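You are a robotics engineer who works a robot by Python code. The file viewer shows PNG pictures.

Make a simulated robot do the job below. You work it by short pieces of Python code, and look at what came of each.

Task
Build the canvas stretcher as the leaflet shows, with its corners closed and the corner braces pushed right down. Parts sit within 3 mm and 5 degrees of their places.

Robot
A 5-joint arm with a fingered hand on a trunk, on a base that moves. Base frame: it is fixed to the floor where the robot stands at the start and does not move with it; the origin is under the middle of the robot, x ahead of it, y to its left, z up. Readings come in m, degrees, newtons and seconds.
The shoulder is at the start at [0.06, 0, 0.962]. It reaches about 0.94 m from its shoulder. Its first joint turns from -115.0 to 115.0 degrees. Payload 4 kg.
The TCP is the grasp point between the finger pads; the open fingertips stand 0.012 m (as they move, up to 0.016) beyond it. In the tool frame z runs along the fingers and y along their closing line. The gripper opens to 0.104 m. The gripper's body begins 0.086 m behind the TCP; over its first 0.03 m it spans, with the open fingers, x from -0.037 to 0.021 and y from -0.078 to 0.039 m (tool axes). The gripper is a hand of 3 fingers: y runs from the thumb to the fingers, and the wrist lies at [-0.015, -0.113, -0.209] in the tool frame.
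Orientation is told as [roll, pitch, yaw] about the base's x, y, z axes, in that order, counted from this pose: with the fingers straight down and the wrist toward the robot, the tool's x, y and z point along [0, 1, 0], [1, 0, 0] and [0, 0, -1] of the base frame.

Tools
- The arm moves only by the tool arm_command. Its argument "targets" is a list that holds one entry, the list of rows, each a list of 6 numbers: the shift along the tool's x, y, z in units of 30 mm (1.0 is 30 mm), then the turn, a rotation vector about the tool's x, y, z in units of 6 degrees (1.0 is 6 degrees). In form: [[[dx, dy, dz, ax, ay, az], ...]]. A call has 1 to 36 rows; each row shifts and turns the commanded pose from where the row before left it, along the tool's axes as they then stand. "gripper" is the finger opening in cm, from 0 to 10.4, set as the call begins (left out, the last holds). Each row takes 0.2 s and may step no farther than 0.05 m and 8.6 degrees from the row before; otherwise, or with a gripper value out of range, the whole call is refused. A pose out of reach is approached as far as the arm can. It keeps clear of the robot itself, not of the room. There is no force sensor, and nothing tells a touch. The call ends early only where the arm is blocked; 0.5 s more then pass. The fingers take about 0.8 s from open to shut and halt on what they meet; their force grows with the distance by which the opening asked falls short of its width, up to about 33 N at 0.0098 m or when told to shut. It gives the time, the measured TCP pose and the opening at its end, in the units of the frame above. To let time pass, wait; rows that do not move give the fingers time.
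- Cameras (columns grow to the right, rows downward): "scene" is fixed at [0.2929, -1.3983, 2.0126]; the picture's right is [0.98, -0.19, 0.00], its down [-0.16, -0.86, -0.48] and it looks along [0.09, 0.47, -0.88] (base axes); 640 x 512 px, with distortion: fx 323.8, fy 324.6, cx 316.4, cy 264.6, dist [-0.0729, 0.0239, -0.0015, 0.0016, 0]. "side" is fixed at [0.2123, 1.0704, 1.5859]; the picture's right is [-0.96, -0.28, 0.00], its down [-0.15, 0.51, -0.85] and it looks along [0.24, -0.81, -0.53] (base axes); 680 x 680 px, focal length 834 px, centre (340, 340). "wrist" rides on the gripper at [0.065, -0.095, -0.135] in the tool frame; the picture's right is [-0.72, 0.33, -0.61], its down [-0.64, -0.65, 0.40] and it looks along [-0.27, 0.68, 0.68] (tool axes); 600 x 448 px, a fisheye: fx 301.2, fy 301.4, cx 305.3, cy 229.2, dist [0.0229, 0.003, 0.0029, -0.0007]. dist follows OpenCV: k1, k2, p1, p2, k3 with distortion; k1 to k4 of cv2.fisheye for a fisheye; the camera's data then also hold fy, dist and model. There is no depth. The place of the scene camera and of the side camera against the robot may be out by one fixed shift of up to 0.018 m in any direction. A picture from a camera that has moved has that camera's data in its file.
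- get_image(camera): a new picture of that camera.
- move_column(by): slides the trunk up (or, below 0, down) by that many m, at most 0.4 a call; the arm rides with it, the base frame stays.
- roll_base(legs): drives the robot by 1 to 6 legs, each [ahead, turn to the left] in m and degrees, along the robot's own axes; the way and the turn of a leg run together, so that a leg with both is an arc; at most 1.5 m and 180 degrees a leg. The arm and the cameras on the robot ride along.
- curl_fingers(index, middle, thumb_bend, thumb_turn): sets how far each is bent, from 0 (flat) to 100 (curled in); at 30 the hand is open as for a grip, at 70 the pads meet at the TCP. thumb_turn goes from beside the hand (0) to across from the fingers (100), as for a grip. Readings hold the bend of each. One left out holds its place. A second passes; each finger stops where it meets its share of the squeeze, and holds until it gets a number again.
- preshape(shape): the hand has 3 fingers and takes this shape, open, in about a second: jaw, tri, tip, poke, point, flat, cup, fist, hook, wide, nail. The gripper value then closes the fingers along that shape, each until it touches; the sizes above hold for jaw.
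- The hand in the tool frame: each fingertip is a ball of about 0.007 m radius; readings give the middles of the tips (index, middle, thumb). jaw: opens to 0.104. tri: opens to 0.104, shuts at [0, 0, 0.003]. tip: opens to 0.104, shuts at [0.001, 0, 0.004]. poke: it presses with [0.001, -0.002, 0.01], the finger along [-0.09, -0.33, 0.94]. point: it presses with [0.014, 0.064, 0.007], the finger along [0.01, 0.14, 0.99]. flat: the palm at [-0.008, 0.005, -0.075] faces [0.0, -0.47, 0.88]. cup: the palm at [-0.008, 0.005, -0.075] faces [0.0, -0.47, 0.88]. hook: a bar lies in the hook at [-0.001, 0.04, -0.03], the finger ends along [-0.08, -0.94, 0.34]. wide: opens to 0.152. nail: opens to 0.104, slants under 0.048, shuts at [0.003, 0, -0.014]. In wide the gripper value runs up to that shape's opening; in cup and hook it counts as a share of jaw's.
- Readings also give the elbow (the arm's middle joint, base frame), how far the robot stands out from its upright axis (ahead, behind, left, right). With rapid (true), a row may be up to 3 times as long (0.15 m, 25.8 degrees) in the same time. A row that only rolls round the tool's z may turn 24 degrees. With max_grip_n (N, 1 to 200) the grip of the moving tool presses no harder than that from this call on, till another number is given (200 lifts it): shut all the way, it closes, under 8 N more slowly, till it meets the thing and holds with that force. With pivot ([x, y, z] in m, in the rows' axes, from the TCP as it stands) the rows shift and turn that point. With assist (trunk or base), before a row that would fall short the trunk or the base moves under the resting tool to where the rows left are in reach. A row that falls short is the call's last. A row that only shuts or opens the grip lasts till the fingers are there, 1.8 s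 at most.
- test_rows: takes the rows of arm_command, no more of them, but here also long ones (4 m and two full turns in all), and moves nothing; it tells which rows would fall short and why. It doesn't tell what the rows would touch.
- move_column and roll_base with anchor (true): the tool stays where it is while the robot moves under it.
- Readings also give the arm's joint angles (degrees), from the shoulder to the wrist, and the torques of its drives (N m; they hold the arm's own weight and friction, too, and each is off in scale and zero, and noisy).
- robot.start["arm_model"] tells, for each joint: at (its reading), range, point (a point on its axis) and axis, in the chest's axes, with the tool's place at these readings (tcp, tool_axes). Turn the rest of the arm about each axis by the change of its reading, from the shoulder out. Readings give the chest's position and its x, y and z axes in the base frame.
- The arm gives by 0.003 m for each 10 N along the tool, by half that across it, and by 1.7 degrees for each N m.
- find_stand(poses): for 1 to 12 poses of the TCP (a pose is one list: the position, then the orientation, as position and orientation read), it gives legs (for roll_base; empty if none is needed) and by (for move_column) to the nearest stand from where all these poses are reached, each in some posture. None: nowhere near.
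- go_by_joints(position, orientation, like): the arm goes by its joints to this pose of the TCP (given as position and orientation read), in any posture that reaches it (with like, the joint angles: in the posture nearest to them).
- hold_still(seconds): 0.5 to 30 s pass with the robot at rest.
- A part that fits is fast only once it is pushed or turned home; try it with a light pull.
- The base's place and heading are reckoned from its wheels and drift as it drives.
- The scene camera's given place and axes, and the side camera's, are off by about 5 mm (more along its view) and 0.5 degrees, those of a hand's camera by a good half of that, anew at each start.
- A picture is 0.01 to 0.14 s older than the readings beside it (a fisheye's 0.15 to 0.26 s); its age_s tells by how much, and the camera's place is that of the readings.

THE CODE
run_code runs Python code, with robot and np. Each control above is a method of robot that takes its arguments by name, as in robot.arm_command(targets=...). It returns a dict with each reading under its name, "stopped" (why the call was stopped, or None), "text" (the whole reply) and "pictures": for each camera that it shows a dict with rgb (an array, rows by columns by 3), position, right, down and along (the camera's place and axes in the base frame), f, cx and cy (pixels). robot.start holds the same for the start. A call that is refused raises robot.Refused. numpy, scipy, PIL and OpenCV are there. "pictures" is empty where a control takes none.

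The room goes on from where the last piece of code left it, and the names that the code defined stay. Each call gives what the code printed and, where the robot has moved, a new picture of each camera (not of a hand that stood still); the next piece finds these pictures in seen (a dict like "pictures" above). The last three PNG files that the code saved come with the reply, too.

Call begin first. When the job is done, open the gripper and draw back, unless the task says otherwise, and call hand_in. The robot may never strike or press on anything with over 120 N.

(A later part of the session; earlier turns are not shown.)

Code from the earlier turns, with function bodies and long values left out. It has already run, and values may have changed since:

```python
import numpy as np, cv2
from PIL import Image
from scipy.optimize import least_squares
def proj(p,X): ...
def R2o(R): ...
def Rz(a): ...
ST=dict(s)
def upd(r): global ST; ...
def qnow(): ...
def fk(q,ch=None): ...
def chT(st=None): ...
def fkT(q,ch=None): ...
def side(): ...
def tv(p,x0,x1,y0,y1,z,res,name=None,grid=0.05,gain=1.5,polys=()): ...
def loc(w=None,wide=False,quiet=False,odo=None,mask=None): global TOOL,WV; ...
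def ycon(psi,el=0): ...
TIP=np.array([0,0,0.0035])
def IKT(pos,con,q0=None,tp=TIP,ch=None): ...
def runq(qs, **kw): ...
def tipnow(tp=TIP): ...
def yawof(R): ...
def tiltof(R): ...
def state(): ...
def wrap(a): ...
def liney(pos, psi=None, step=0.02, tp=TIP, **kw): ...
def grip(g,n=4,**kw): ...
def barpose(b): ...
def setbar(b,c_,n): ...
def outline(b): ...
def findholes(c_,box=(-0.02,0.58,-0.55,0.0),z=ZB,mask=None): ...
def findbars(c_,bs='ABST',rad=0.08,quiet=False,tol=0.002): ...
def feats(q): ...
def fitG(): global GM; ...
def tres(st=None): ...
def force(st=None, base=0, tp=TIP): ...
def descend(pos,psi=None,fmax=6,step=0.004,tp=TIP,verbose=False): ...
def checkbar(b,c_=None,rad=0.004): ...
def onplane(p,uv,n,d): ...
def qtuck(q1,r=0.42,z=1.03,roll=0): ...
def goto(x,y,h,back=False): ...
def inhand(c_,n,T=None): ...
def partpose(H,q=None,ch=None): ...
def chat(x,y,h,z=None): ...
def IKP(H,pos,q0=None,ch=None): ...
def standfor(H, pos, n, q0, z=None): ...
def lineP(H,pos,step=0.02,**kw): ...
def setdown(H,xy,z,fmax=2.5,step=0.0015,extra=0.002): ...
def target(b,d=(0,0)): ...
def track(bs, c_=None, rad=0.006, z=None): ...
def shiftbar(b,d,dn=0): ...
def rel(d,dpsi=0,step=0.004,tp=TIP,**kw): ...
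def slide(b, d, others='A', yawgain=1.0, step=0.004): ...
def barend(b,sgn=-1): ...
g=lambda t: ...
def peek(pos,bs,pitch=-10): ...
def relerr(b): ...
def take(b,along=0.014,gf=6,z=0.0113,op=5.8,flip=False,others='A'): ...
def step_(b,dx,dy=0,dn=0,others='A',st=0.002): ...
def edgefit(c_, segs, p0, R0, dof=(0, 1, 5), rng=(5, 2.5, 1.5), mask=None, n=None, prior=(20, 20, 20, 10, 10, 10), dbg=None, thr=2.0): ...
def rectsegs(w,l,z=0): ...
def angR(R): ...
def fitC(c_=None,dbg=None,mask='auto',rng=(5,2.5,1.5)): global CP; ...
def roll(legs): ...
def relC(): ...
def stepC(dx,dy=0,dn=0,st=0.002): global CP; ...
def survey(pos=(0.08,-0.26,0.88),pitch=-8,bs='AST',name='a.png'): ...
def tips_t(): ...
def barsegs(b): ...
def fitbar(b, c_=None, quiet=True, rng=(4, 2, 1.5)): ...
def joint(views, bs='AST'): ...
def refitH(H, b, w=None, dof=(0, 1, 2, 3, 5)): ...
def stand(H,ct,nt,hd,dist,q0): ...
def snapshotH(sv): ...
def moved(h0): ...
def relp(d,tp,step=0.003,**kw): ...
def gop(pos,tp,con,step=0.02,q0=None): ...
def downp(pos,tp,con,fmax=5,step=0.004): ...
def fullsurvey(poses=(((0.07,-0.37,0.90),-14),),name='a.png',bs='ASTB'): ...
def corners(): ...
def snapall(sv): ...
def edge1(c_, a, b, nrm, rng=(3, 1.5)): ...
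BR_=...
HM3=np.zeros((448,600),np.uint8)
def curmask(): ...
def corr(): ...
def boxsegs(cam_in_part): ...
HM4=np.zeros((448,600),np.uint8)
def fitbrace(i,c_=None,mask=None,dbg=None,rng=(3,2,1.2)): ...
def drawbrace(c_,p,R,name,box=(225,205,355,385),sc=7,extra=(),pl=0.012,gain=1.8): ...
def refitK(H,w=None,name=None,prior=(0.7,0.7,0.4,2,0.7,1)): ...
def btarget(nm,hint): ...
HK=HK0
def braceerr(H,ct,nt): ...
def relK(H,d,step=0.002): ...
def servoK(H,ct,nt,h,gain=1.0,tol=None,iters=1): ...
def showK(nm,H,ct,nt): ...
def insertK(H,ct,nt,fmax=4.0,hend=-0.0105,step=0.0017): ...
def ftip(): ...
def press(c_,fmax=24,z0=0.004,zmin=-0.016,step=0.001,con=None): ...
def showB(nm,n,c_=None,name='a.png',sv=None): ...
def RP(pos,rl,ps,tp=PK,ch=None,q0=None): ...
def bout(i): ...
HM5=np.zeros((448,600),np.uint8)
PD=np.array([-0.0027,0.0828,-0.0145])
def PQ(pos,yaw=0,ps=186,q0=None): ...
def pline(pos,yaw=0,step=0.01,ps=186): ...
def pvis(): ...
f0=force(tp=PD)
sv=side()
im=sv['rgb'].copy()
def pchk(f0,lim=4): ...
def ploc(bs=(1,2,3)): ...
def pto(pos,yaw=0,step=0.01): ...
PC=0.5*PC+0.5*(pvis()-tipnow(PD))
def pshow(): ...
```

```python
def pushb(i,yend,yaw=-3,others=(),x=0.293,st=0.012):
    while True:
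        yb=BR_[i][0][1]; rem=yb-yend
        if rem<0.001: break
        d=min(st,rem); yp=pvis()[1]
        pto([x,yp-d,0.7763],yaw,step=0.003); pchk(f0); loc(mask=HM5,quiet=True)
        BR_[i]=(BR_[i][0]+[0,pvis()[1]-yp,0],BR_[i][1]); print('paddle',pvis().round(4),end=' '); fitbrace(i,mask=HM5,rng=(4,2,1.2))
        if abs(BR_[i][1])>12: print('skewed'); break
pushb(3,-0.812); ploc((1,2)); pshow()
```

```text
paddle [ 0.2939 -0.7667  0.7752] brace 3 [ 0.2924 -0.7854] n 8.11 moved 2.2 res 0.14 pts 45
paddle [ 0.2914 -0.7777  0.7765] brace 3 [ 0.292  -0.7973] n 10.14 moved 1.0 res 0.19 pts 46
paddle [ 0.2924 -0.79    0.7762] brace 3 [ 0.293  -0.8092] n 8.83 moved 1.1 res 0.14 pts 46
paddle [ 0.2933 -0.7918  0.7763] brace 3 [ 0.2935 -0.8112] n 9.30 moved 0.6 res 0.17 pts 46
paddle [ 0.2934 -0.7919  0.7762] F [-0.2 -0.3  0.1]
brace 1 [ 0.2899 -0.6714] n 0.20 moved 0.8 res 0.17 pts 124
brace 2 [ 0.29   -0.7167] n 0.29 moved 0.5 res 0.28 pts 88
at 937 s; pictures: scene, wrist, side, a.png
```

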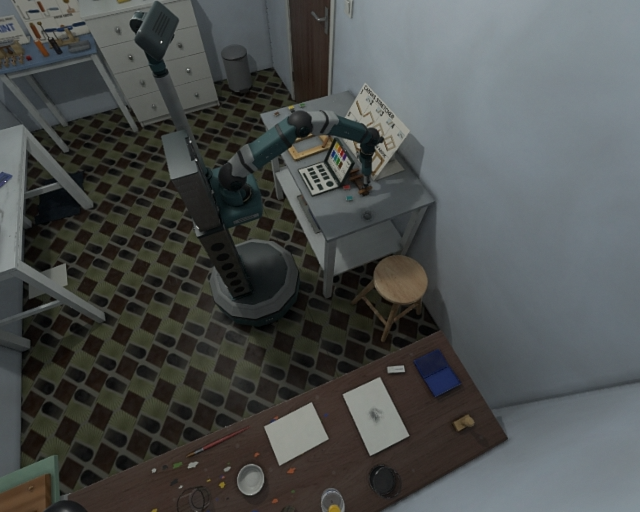

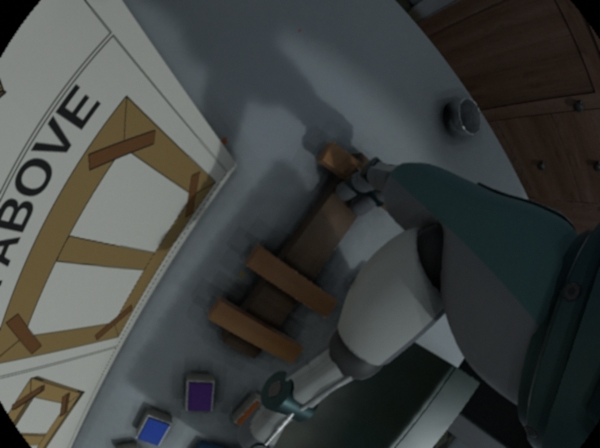

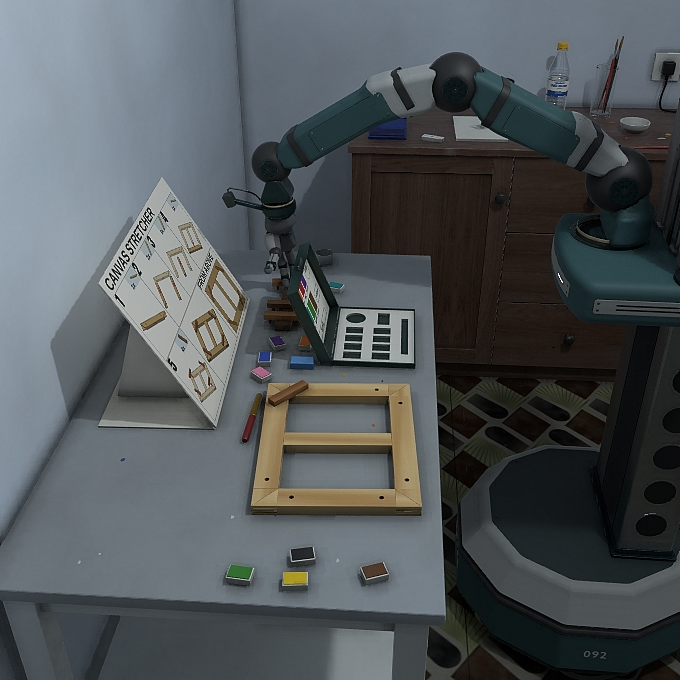

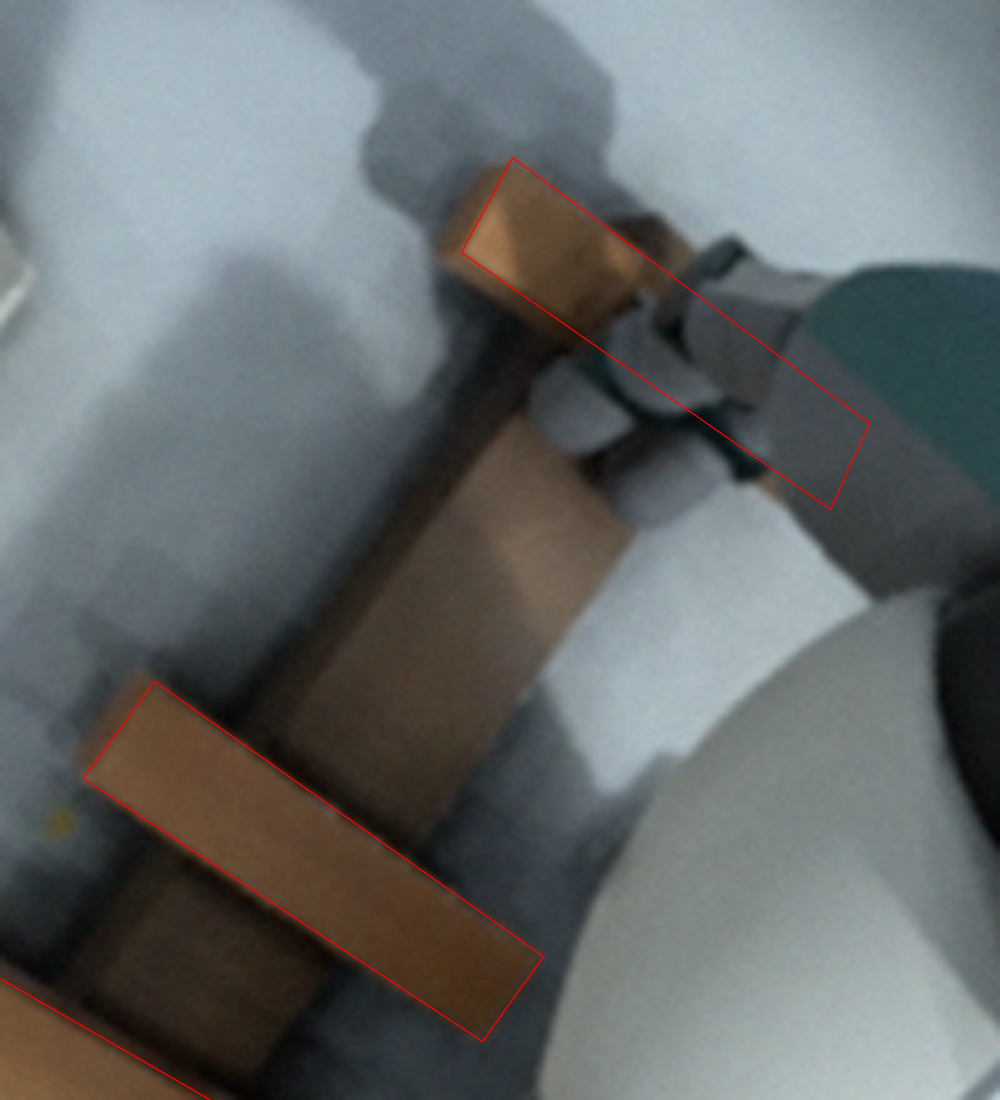

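```python
pto([0.293,-0.780,0.778],-3,0.004); pto([0.295,-0.76,0.80],-8); pchk(f0); ploc((1,2,3))
for y in (-0.73,-0.695): pto([0.294,y,0.798],-8); pchk(f0)
ploc((1,2)); PC=0.5*PC+0.5*(pvis()-tipnow(PD))
pto([0.293,-0.693,0.784],-8,0.004); pchk(f0); pto([0.293,-0.693,0.7765],-8,0.003); pchk(f0); ploc((1,2))
pto([0.293,-0.699,0.7763],-8,0.003); ploc((2,))
pushb(2,-0.772,-8); pushb(2,-0.790,-3,st=0.009); pshow()
```

```text
paddle [ 0.294  -0.7598  0.7988] F [-0.4  0.2 -0.3]
brace 1 [ 0.2902 -0.6722] n 0.21 moved 0.9 res 0.33 pts 103
brace 2 [ 0.2904 -0.7171] n 0.28 moved 0.5 res 0.19 pts 92
brace 3 [ 0.2939 -0.8107] n 7.37 moved 0.5 res 0.14 pts 80
paddle [ 0.2913 -0.6972  0.7982] F [-0.3  0.3 -0.2]
brace 1 [ 0.2894 -0.6721] n -0.14 moved 0.9 res 0.23 pts 101
brace 2 [ 0.2914 -0.7174] n 0.18 moved 1.0 res 0.25 pts 51
paddle [ 0.2939 -0.6927  0.7753] F [-0.3  0.4 -0.4]
brace 1 [ 0.2902 -0.6721] n 0.18 moved 0.8 res 0.14 pts 77
brace 2 [ 0.2916 -0.7176] n 0.95 moved 0.3 res 0.26 pts 37
paddle [ 0.2923 -0.6995  0.7756] F [-0.4 -0.1  0.3]
brace 2 [ 0.2903 -0.7179] n -0.26 moved 1.4 res 0.22 pts 47
paddle [ 0.2925 -0.7118  0.7767] brace 2 [ 0.2904 -0.7303] n 0.69 moved 0.2 res 0.21 pts 45
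paddle [ 0.2923 -0.7218  0.7762] brace 2 [ 0.2908 -0.7401] n 2.11 moved 0.4 res 0.23 pts 44
paddle [ 0.2929 -0.7346  0.7769] brace 2 [ 0.2911 -0.753 ] n 1.28 moved 0.3 res 0.26 pts 41
paddle [ 0.2937 -0.7483  0.7762] brace 2 [ 0.292  -0.7672] n 2.09 moved 1.1 res 0.26 pts 45
paddle [ 0.2916 -0.753   0.7758] brace 2 [ 0.2914 -0.7714] n 2.87 moved 0.7 res 0.21 pts 51
paddle [ 0.2931 -0.7613  0.7756] brace 2 [ 0.2911 -0.7801] n 8.42 moved 0.5 res 0.21 pts 37
paddle [ 0.2924 -0.7685  0.7778] brace 2 [ 0.2916 -0.7871] n 7.58 moved 0.5 res 0.16 pts 40
paddle [ 0.295  -0.7716  0.7758] brace 2 [ 0.2931 -0.7897] n 7.97 moved 1.6 res 0.16 pts 34
at 959 s; pictures: scene, wrist, side, a.png
```

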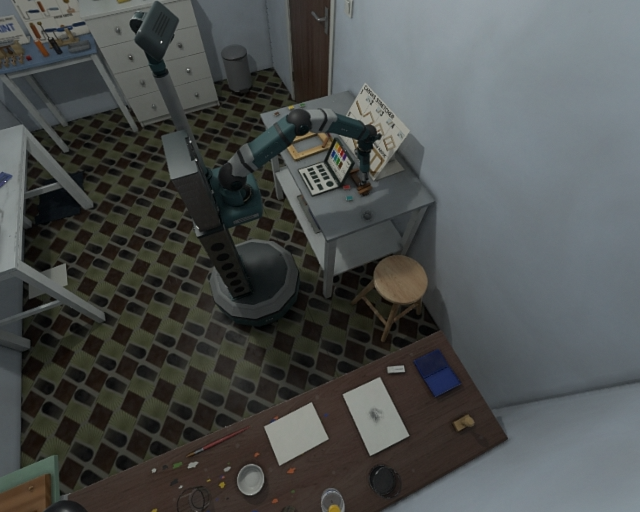

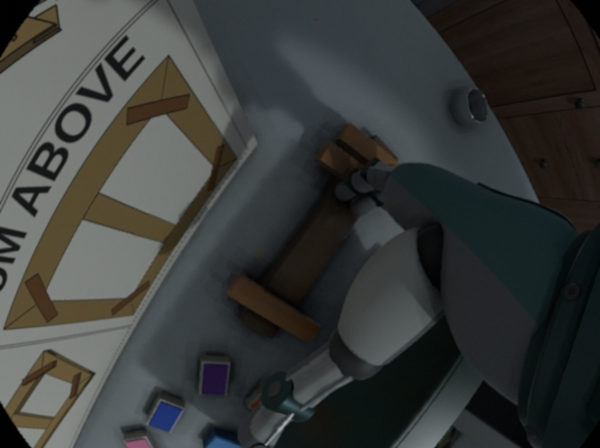

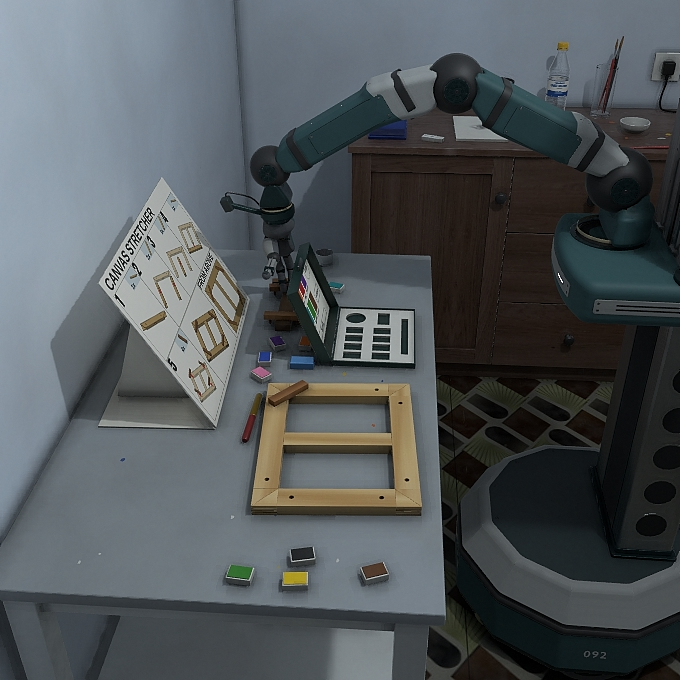

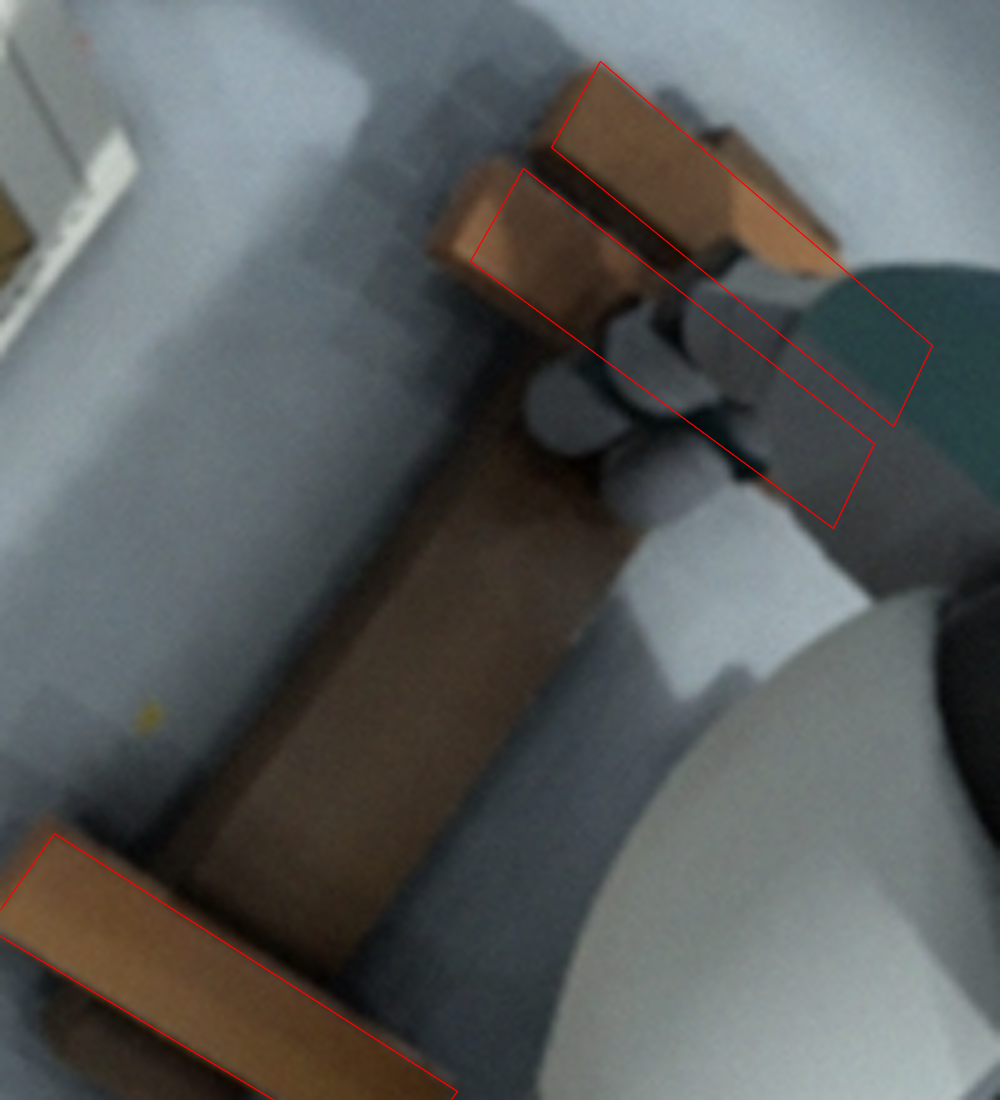

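```python
pto([0.293,-0.760,0.778],-3,0.004); pto([0.295,-0.74,0.80],-8); pchk(f0); ploc((1,2,3))
for y in (-0.71,-0.68,-0.65): pto([0.294,y,0.798],-8); pchk(f0)
ploc((1,)); PC=0.5*PC+0.5*(pvis()-tipnow(PD))
pto([0.293,-0.648,0.784],-8,0.004); pchk(f0); pto([0.293,-0.648,0.7765],-8,0.003); pchk(f0); ploc((1,))
pto([0.293,-0.654,0.7763],-8,0.003); ploc((1,))
pushb(1,-0.752,-8.5); pushb(1,-0.7695,-3,st=0.009); pshow()
```

```text
paddle [ 0.296  -0.7407  0.7992] F [-0.3  0.1 -0. ]
brace 1 [ 0.2899 -0.6724] n 0.20 moved 0.5 res 0.21 pts 96
brace 2 [ 0.2926 -0.7897] n 8.34 moved 0.4 res 0.20 pts 65
brace 3 [ 0.2934 -0.8109] n 7.82 moved 0.5 res 0.12 pts 113
paddle [ 0.295  -0.6498  0.7979] F [-0.4  0.2 -0.4]
brace 1 [ 0.2898 -0.6729] n 1.12 moved 0.6 res 0.16 pts 46
paddle [ 0.2935 -0.6478  0.7757] F [-0.1 -0.1  0.1]
brace 1 [ 0.2906 -0.6727] n 0.71 moved 0.9 res 0.21 pts 40
paddle [ 0.2926 -0.6545  0.7765] F [-0.2 -0.2 -0.1]
brace 1 [ 0.29   -0.6733] n 1.96 moved 0.8 res 0.20 pts 41
paddle [ 0.2939 -0.6682  0.7748] brace 1 [ 0.2916 -0.6872] n 5.19 moved 1.6 res 0.13 pts 47
paddle [ 0.2931 -0.6797  0.7777] brace 1 [ 0.2917 -0.6966] n -0.74 moved 2.1 res 0.23 pts 40
paddle [ 0.2928 -0.6926  0.7752] brace 1 [ 0.2922 -0.7116] n 5.47 moved 2.1 res 0.18 pts 49
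paddle [ 0.2922 -0.7044  0.7767] brace 1 [ 0.2926 -0.7224] n 3.50 moved 1.0 res 0.17 pts 51
paddle [ 0.2934 -0.7169  0.7757] brace 1 [ 0.2938 -0.735 ] n 4.44 moved 1.3 res 0.20 pts 46
paddle [ 0.2926 -0.7303  0.7754] brace 1 [ 0.2941 -0.7496] n 2.11 moved 1.1 res 0.15 pts 53
paddle [ 0.2915 -0.7342  0.7759] brace 1 [ 0.2937 -0.7524] n 2.68 moved 1.1 res 0.13 pts 48
paddle [ 0.2917 -0.7444  0.7755] brace 1 [ 0.2957 -0.7626] n 8.52 moved 2.0 res 0.14 pts 53
paddle [ 0.2925 -0.7506  0.776 ] brace 1 [ 0.2962 -0.7685] n 8.33 moved 0.6 res 0.14 pts 53
paddle [ 0.2915 -0.7529  0.7757] brace 1 [ 0.2964 -0.7705] n 7.87 moved 0.3 res 0.12 pts 54
at 986 s; pictures: scene, wrist, side, a.png
```

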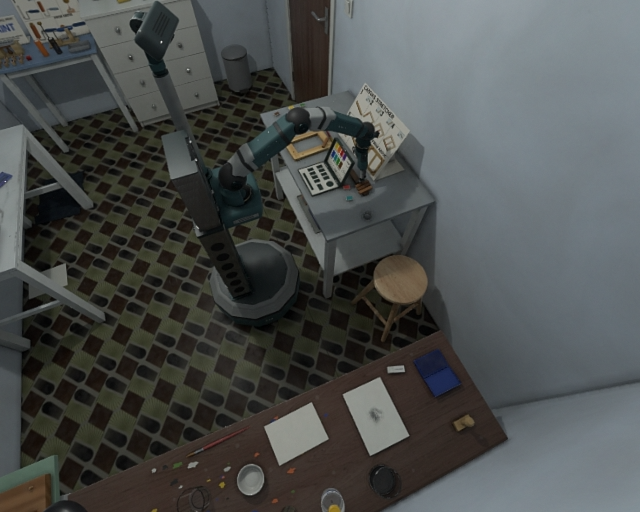

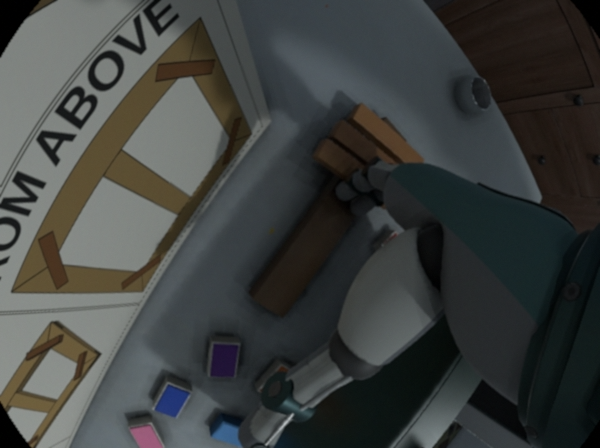

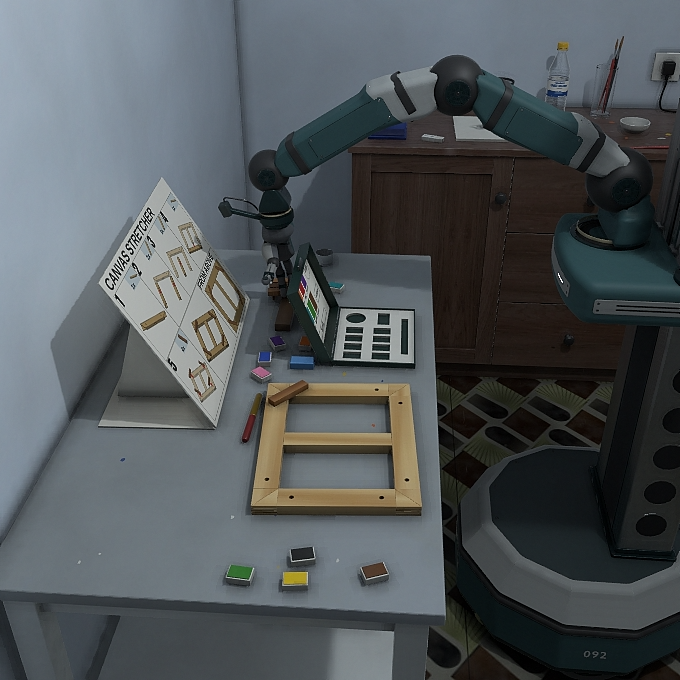

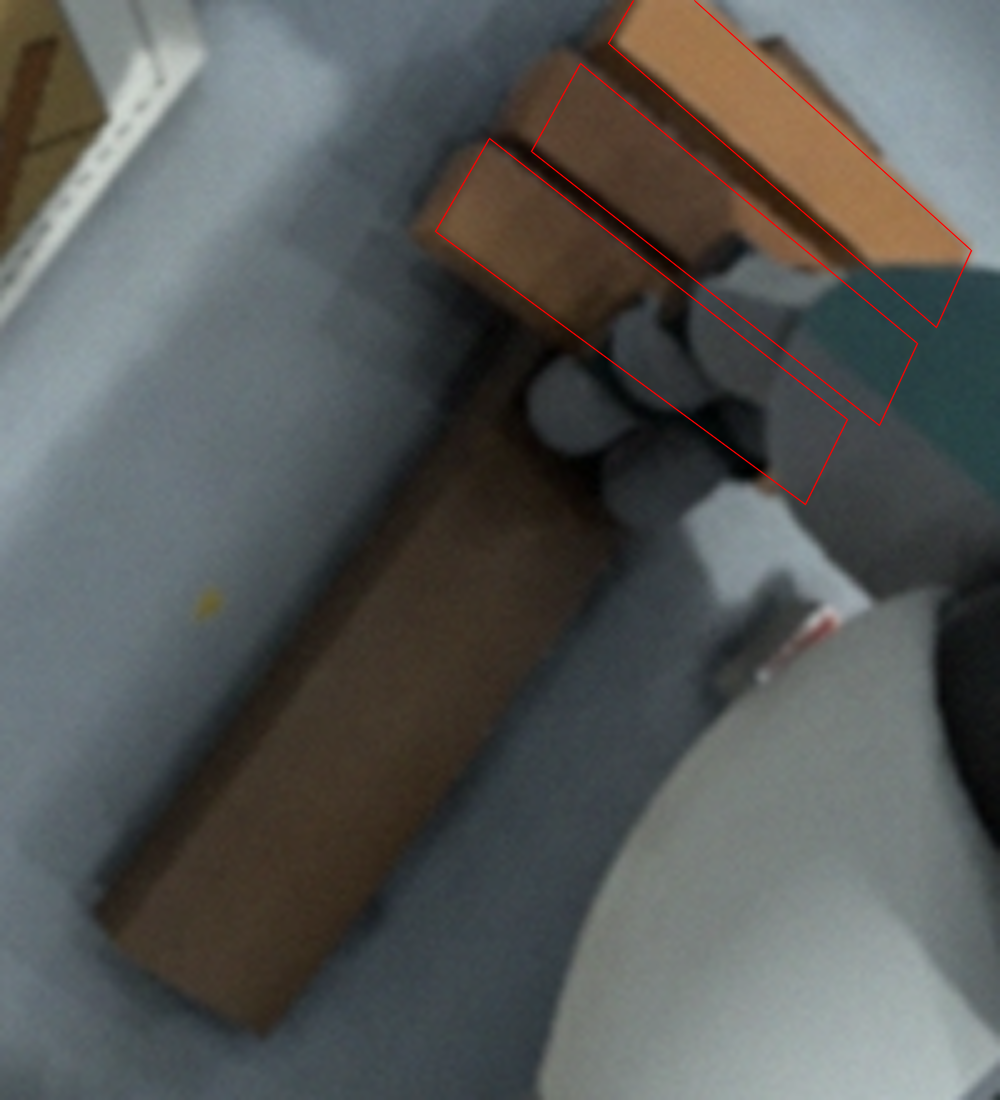

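```python
pto([0.293,-0.742,0.778],-3,0.004); pto([0.295,-0.735,0.80],-3); pchk(f0); pto([0.305,-0.80,0.84],-3); pchk(f0); pto([0.32,-0.85,0.88],-3); ploc((1,2,3))
tv(WV,0.2,0.39,-0.86,-0.62,0.777,0.00025,'a.png',polys=[bout(i) for i in(1,2,3)],grid=0.05,gain=2)
pline([0.33,-0.86,0.91],-3,ps=175)
upd(robot.preshape(shape='tip')); grip(9.0,5)
q=qnow(); q[4]=0; runq([q],ang=8); state()
q=IKT(BR_[3][0]+[0,-0.01,0.17],ycon(BR_[3][1])); print(q,qnow())
qg=IKT(BR_[3][0],ycon(BR_[3][1]),q); p,R=fkT(qg); print(qg,'wrist',(p+R@[-0.015,-0.113,-0.209]).round(3),'cam',(p+R@[0.065,-0.095,-0.135]).round(3),'body corner',(p+R@[0.021,-0.078,-0.116]).round(3),(p+R@[0.024,-0.068,-0.08]).round(3))
qg=IKT([0.2908,-0.8068,0.777],ycon(0),[100,50,60,30,0],ch=chat(-0.396,-0.708,90,0.96)); p,R=fk(qg,chat(-0.396,-0.708,90,0.96)); print('b4 was',qg,'wrist',(p+R@[-0.015,-0.113,-0.209]).round(3),'cam',(p+R@[0.065,-0.095,-0.135]).round(3),'body corner',(p+R@[0.021,-0.078,-0.116]).round(3),(p+R@[0.024,-0.068,-0.08]).round(3))
```

```text
paddle [ 0.3195 -0.8496  0.8781] F [-0.2 -0.2 -0.3]
brace 1 [ 0.2967 -0.769 ] n 7.46 moved 1.5 res 0.29 pts 115
brace 2 [ 0.2937 -0.7894] n 8.73 moved 1.2 res 0.18 pts 71
brace 3 [ 0.2935 -0.8109] n 8.45 moved 0.1 res 0.18 pts 88
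t 998.4 tip [ 0.2813 -0.7997  0.9414] yaw -7.72 tilt -0.01 el -32.01 q [ 6.7 44.4 63.7 66.9  0. ] w 0.0879 tq [ -0.42 -29.4   -7.22  -0.24  -0.06]
[  7.1625  25.6989  99.1901  16.1927 -20.9962] [ 6.7 44.4 63.7 66.9  0. ]
[  6.3038  43.7147 101.9249  -4.3572 -19.8942] wrist [ 0.177 -0.797  0.988] cam [ 0.186 -0.733  0.898] body corner [ 0.21  -0.777  0.889] [ 0.22  -0.78   0.853]
b4 was [103.3155  47.8016  76.9273  17.0729 -16.759 ] wrist [ 0.178 -0.784  0.989] cam [ 0.196 -0.718  0.902] body corner [ 0.213 -0.765  0.891] [ 0.223 -0.768  0.855]
at 998 s; pictures: scene, wrist, side, a.png
```

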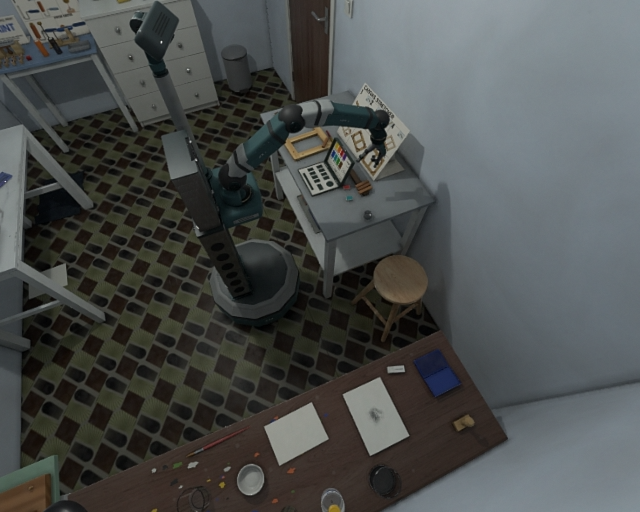

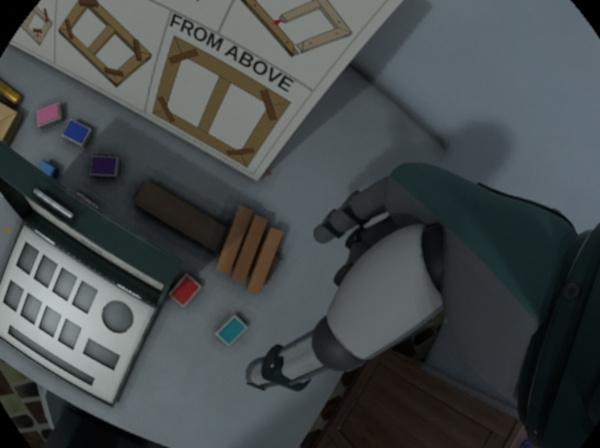

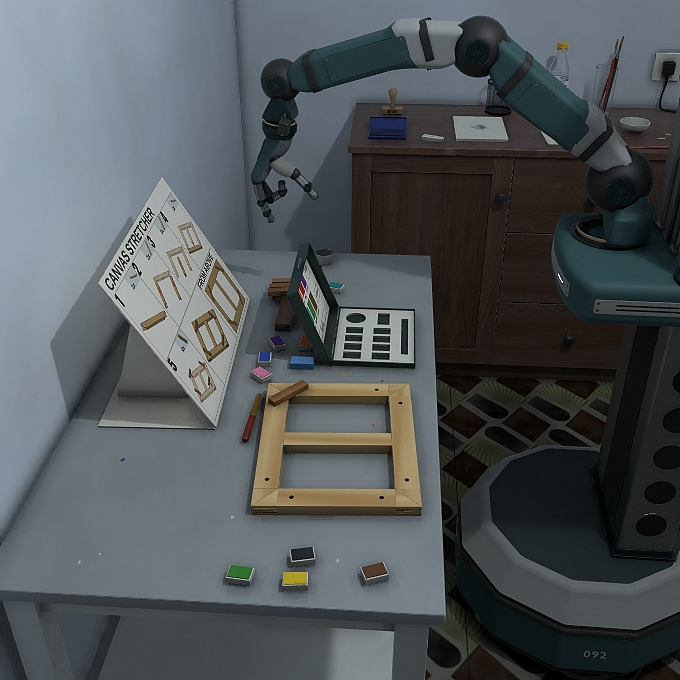

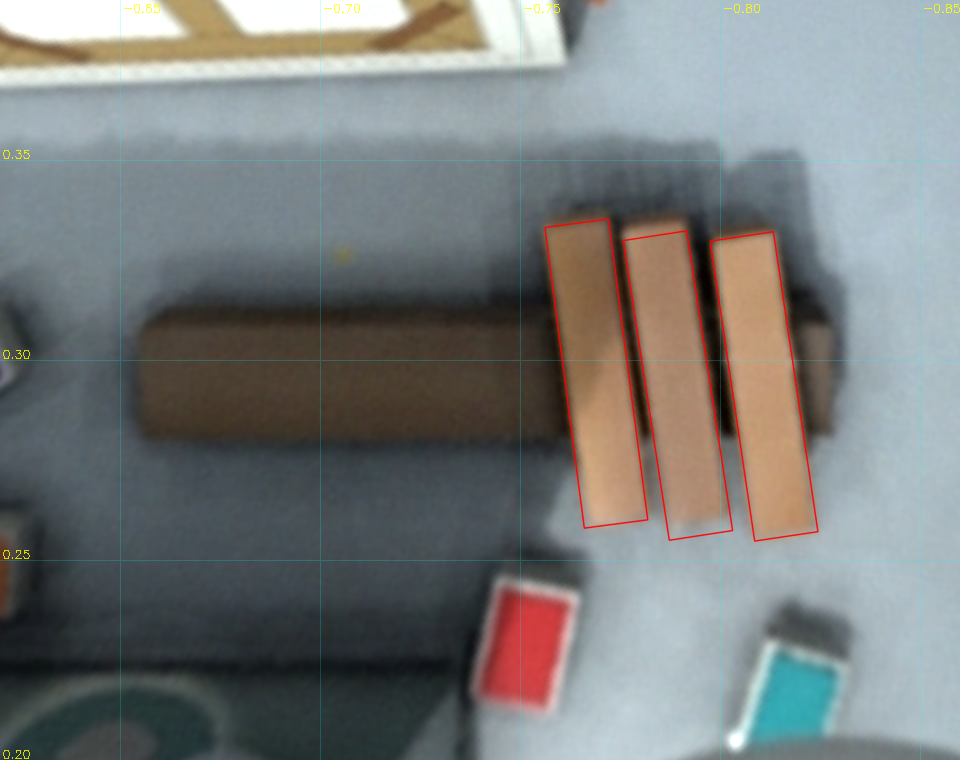

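```python
BR_[2]=(BR_[2][0]+[0.0028,0.0004,0],BR_[2][1])
q=IKT(BR_[3][0]+[0,-0.01,0.17],ycon(BR_[3][1])); runq([q]); f0=force()
liney(BR_[3][0]+[0,-0.003,0.08],BR_[3][1]); print(force()-f0)
liney(BR_[3][0]+[0,0,0.028],BR_[3][1]); print(force()-f0); state()
loc()
for i in (3,2,1): fitbrace(i,mask=HM3)
print(corr(), ST['fingertips'])
def bshow(bs,box=(200,190,380,400)):
    x0,y0,x1,y1=box; o=cv2.resize(np.clip(WV['rgb'][y0:y1,x0:x1]*1.6,0,255).astype(np.uint8),None,fx=5,fy=5,interpolation=cv2.INTER_CUBIC)
    for i in bs:
        u=(proj(WV,np.array(bout(i)))-[x0,y0]+0.5)*5; cv2.polylines(o,[u.astype(np.int32)],True,(255,0,0),1,cv2.LINE_AA)
    Image.fromarray(o).save('a.png')
bshow((1,2,3))
```

```text
[-1.2727  0.4923  1.5002]
[-0.0225 -0.2886 -0.4458]
t 1002.7 tip [ 0.2928 -0.8116  0.8032] yaw 8.13 tilt -12.12 el 0.04 q [  6.4  40.4 102.5  -1.6 -19.6] w 0.0879 tq [ -1.22 -26.51  -6.27  -0.83  -0.04]
loc n 2 res {} corr [ 0.11  0.75  0.34  0.02 -0.02  0.02  0.11  0.75  0.04] tool [ 0.2945 -0.8095  0.8071] [-12.1   -0.16   8.17]
brace 3 [ 0.2945 -0.8117] n 7.88 moved 1.2 res 0.20 pts 133
brace 2 [ 0.2976 -0.7897] n 8.52 moved 1.3 res 0.28 pts 101
brace 1 [ 0.2977 -0.77  ] n 8.31 moved 1.4 res 0.15 pts 133
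[ 0.0012  0.0013 -0.0005] [[-0.0006, 0.0521, 0.0044], [-0.0096, -0.0039, -0.0472], [-0.0003, -0.0533, 0.0026]]
at 1003 s; pictures: scene, wrist, side, a.png
```

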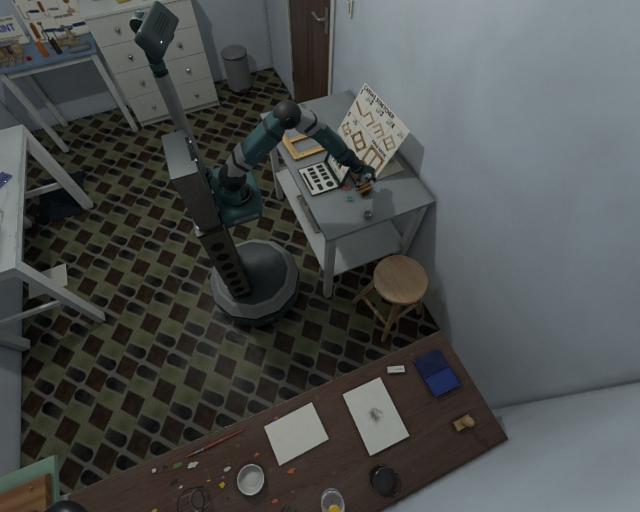

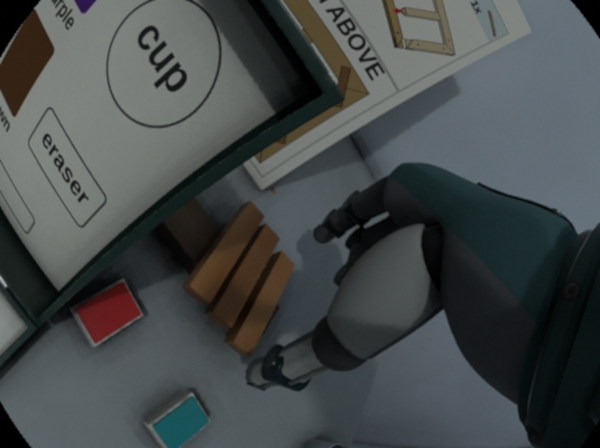

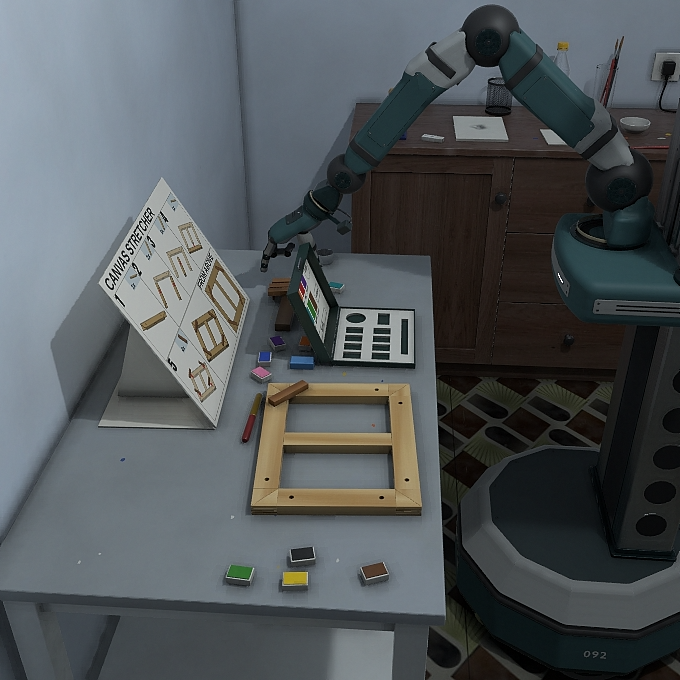

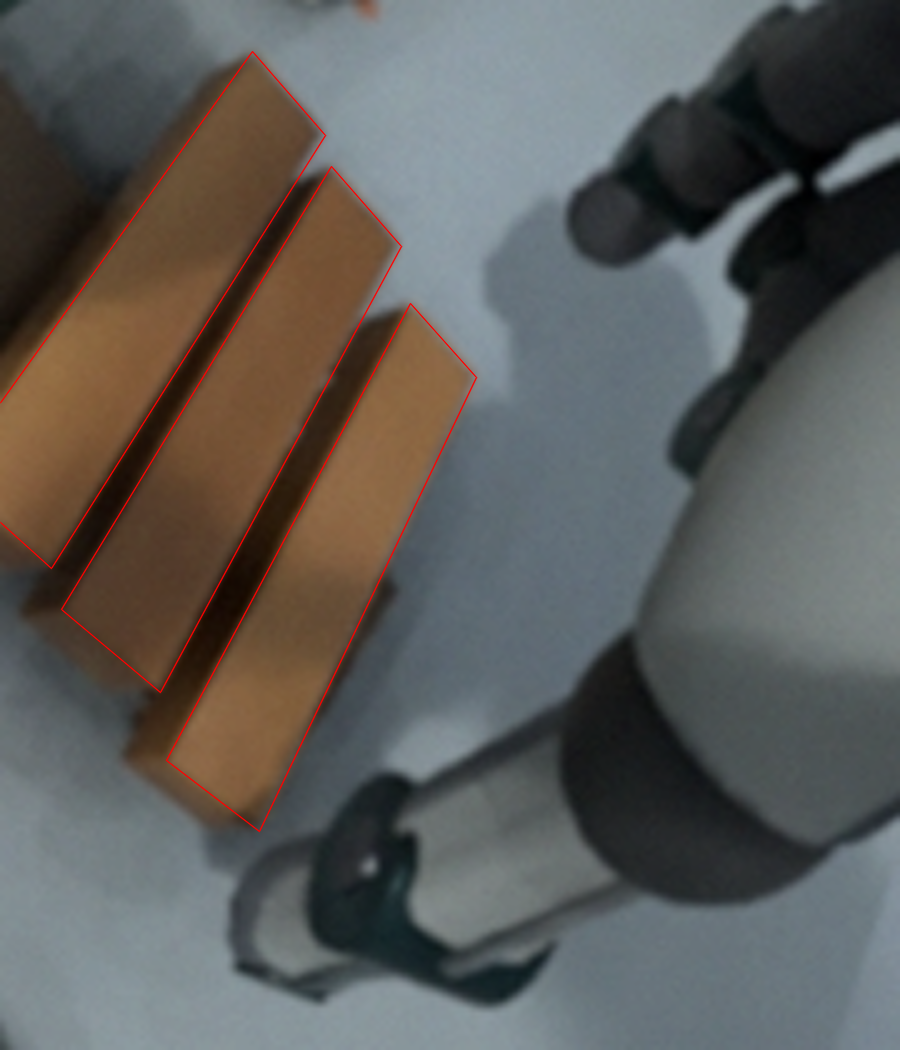

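```python
def seat(i,z=0.7735):
    c_,n=BR_[i]; cr=corr()
    ok=descend(np.r_[c_[:2],0.786]-cr,n,fmax=4,step=0.006); assert ok
    loc(quiet=True); fitbrace(i,mask=HM3); c_,n=BR_[i]; cr=0.5*cr+0.5*corr()
    ok=descend(np.r_[c_[:2],z]-cr,n,fmax=4,step=0.004); assert ok
    for it in range(3):
        loc(quiet=True); fitbrace(i,mask=HM3); c_,n=BR_[i]; p,R=TOOL; e=Rz(n).T@(p+R@TIP-np.r_[c_[:2],z]); print('tip err (along, across, up)',(e*1e3).round(1),'yaw %.1f'%(yawof(R)-n),'el %.2f'%np.degrees(np.arcsin(R[2,1])))
        if abs(e[1])<0.0008 and abs(e[2])<0.0008 and abs(e[0])<0.0015: break
        rel(-Rz(n)@e*0.8,n-yawof(R))
seat(3); bshow((1,2,3),(220,190,400,400))
```

```text
brace 3 [ 0.2944 -0.8117] n 7.89 moved 0.1 res 0.32 pts 89
brace 3 [ 0.2945 -0.8117] n 8.19 moved 0.1 res 0.32 pts 61
tip err (along, across, up) [-0.1  0.2  0. ] yaw -0.6 el 0.19
at 1008 s; pictures: scene, wrist, side, a.png
```

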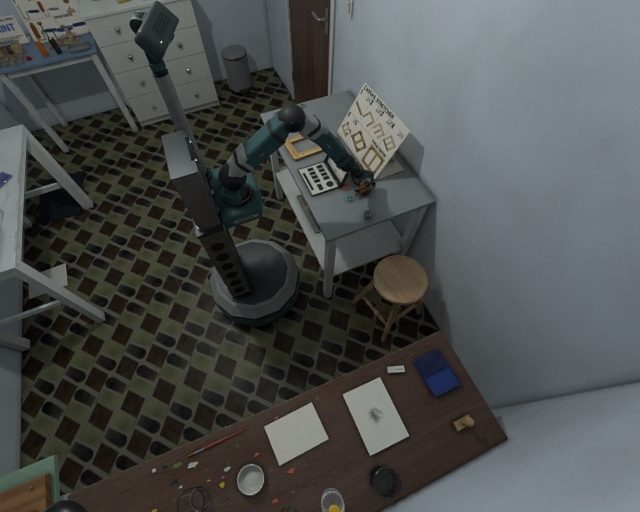

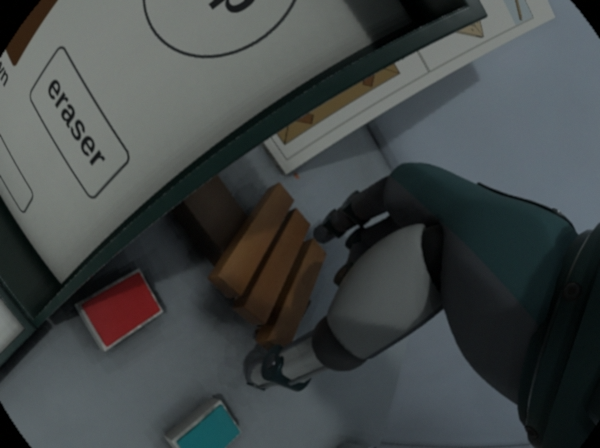

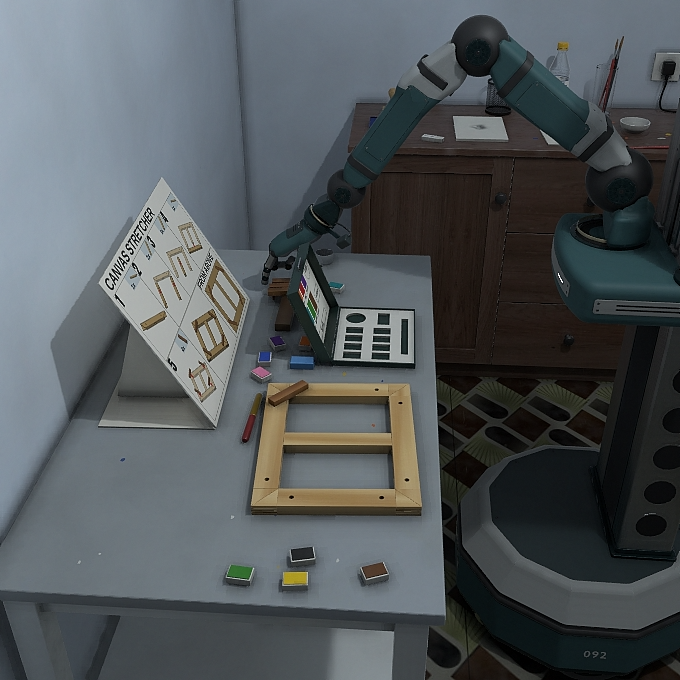

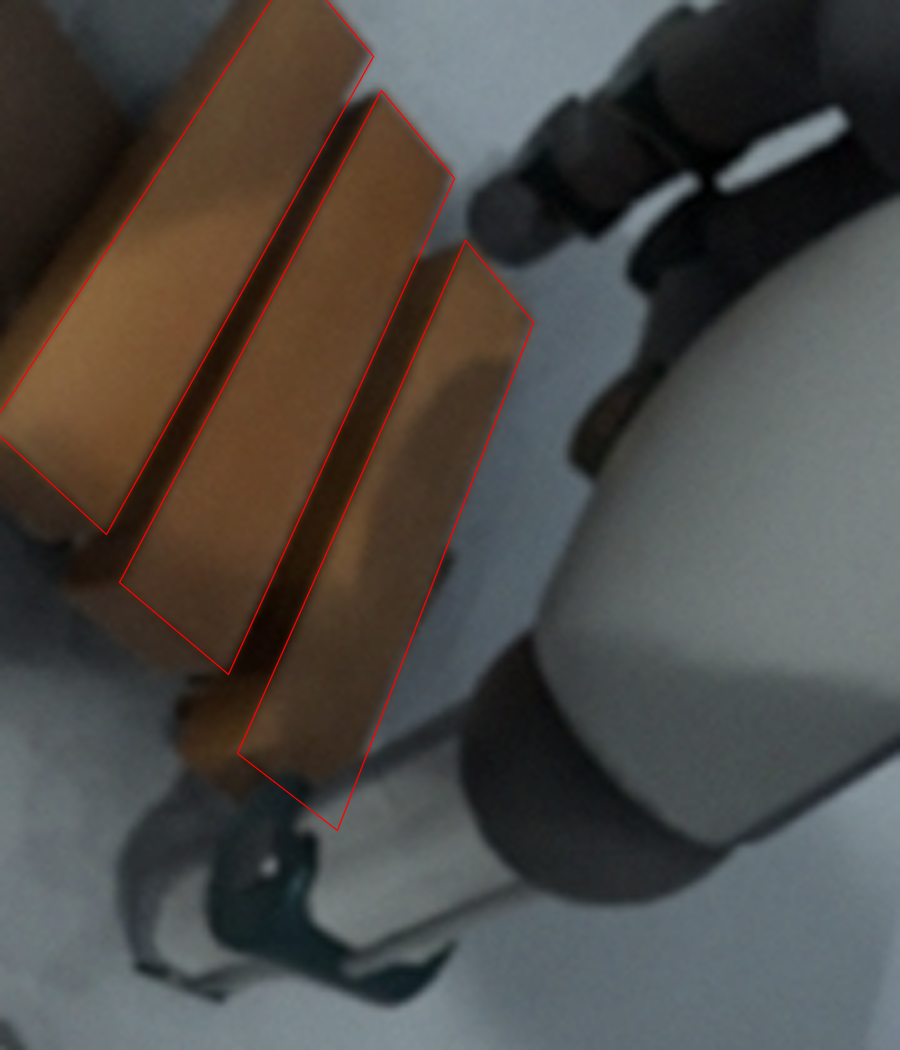

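```python
HK4=HK
def pinch(i):
    global HK
    grip(0,6,max_grip_n=9); state(); print(ST['fingertips'])
    loc(quiet=True); fitbrace(i,mask=HM4); HK=inhand(*BR_[i]); print(HK[0],R2o(TOOL[1]).round(2))
    a=drawbrace(WV,BR_[i][0],Rz(BR_[i][1]),None,box=(215,215,345,385),sc=6,gain=1.8)
    f0=force(); relK(HK,[0,0,0.016],0.004); print('F',(force()-f0).round(1))
    relK(HK,[0,-0.006,0.015],0.005); loc(quiet=True); p,R=TOOL
    b=drawbrace(WV,p+R@HK[0],R@HK[1],None,box=(215,215,345,385),sc=6,gain=1.8); Image.fromarray(np.hstack([a,b])).save('a.png')
pinch(3)
```

```text
t 1010.6 tip [ 0.2929 -0.8134  0.7738] yaw 7.53 tilt -11.81 el 0.12 q [  6.6  44.1 101.9  -4.7 -19.1] w 0.0718 tq [ -1.07 -26.22  -6.01  -0.72  -0.03]
[[0.0001, 0.0428, 0.0039], [-0.0096, -0.0036, -0.0581], [0.0002, -0.0434, 0.0032]]
brace 3 [ 0.295  -0.8117] n 8.82 moved 0.5 res 0.34 pts 71
[-0.001   0.0006  0.0002] [-11.77  -0.19   7.58]
F [ 0.   0.  -0.5]
at 1014 s; pictures: scene, wrist, side, a.png
```

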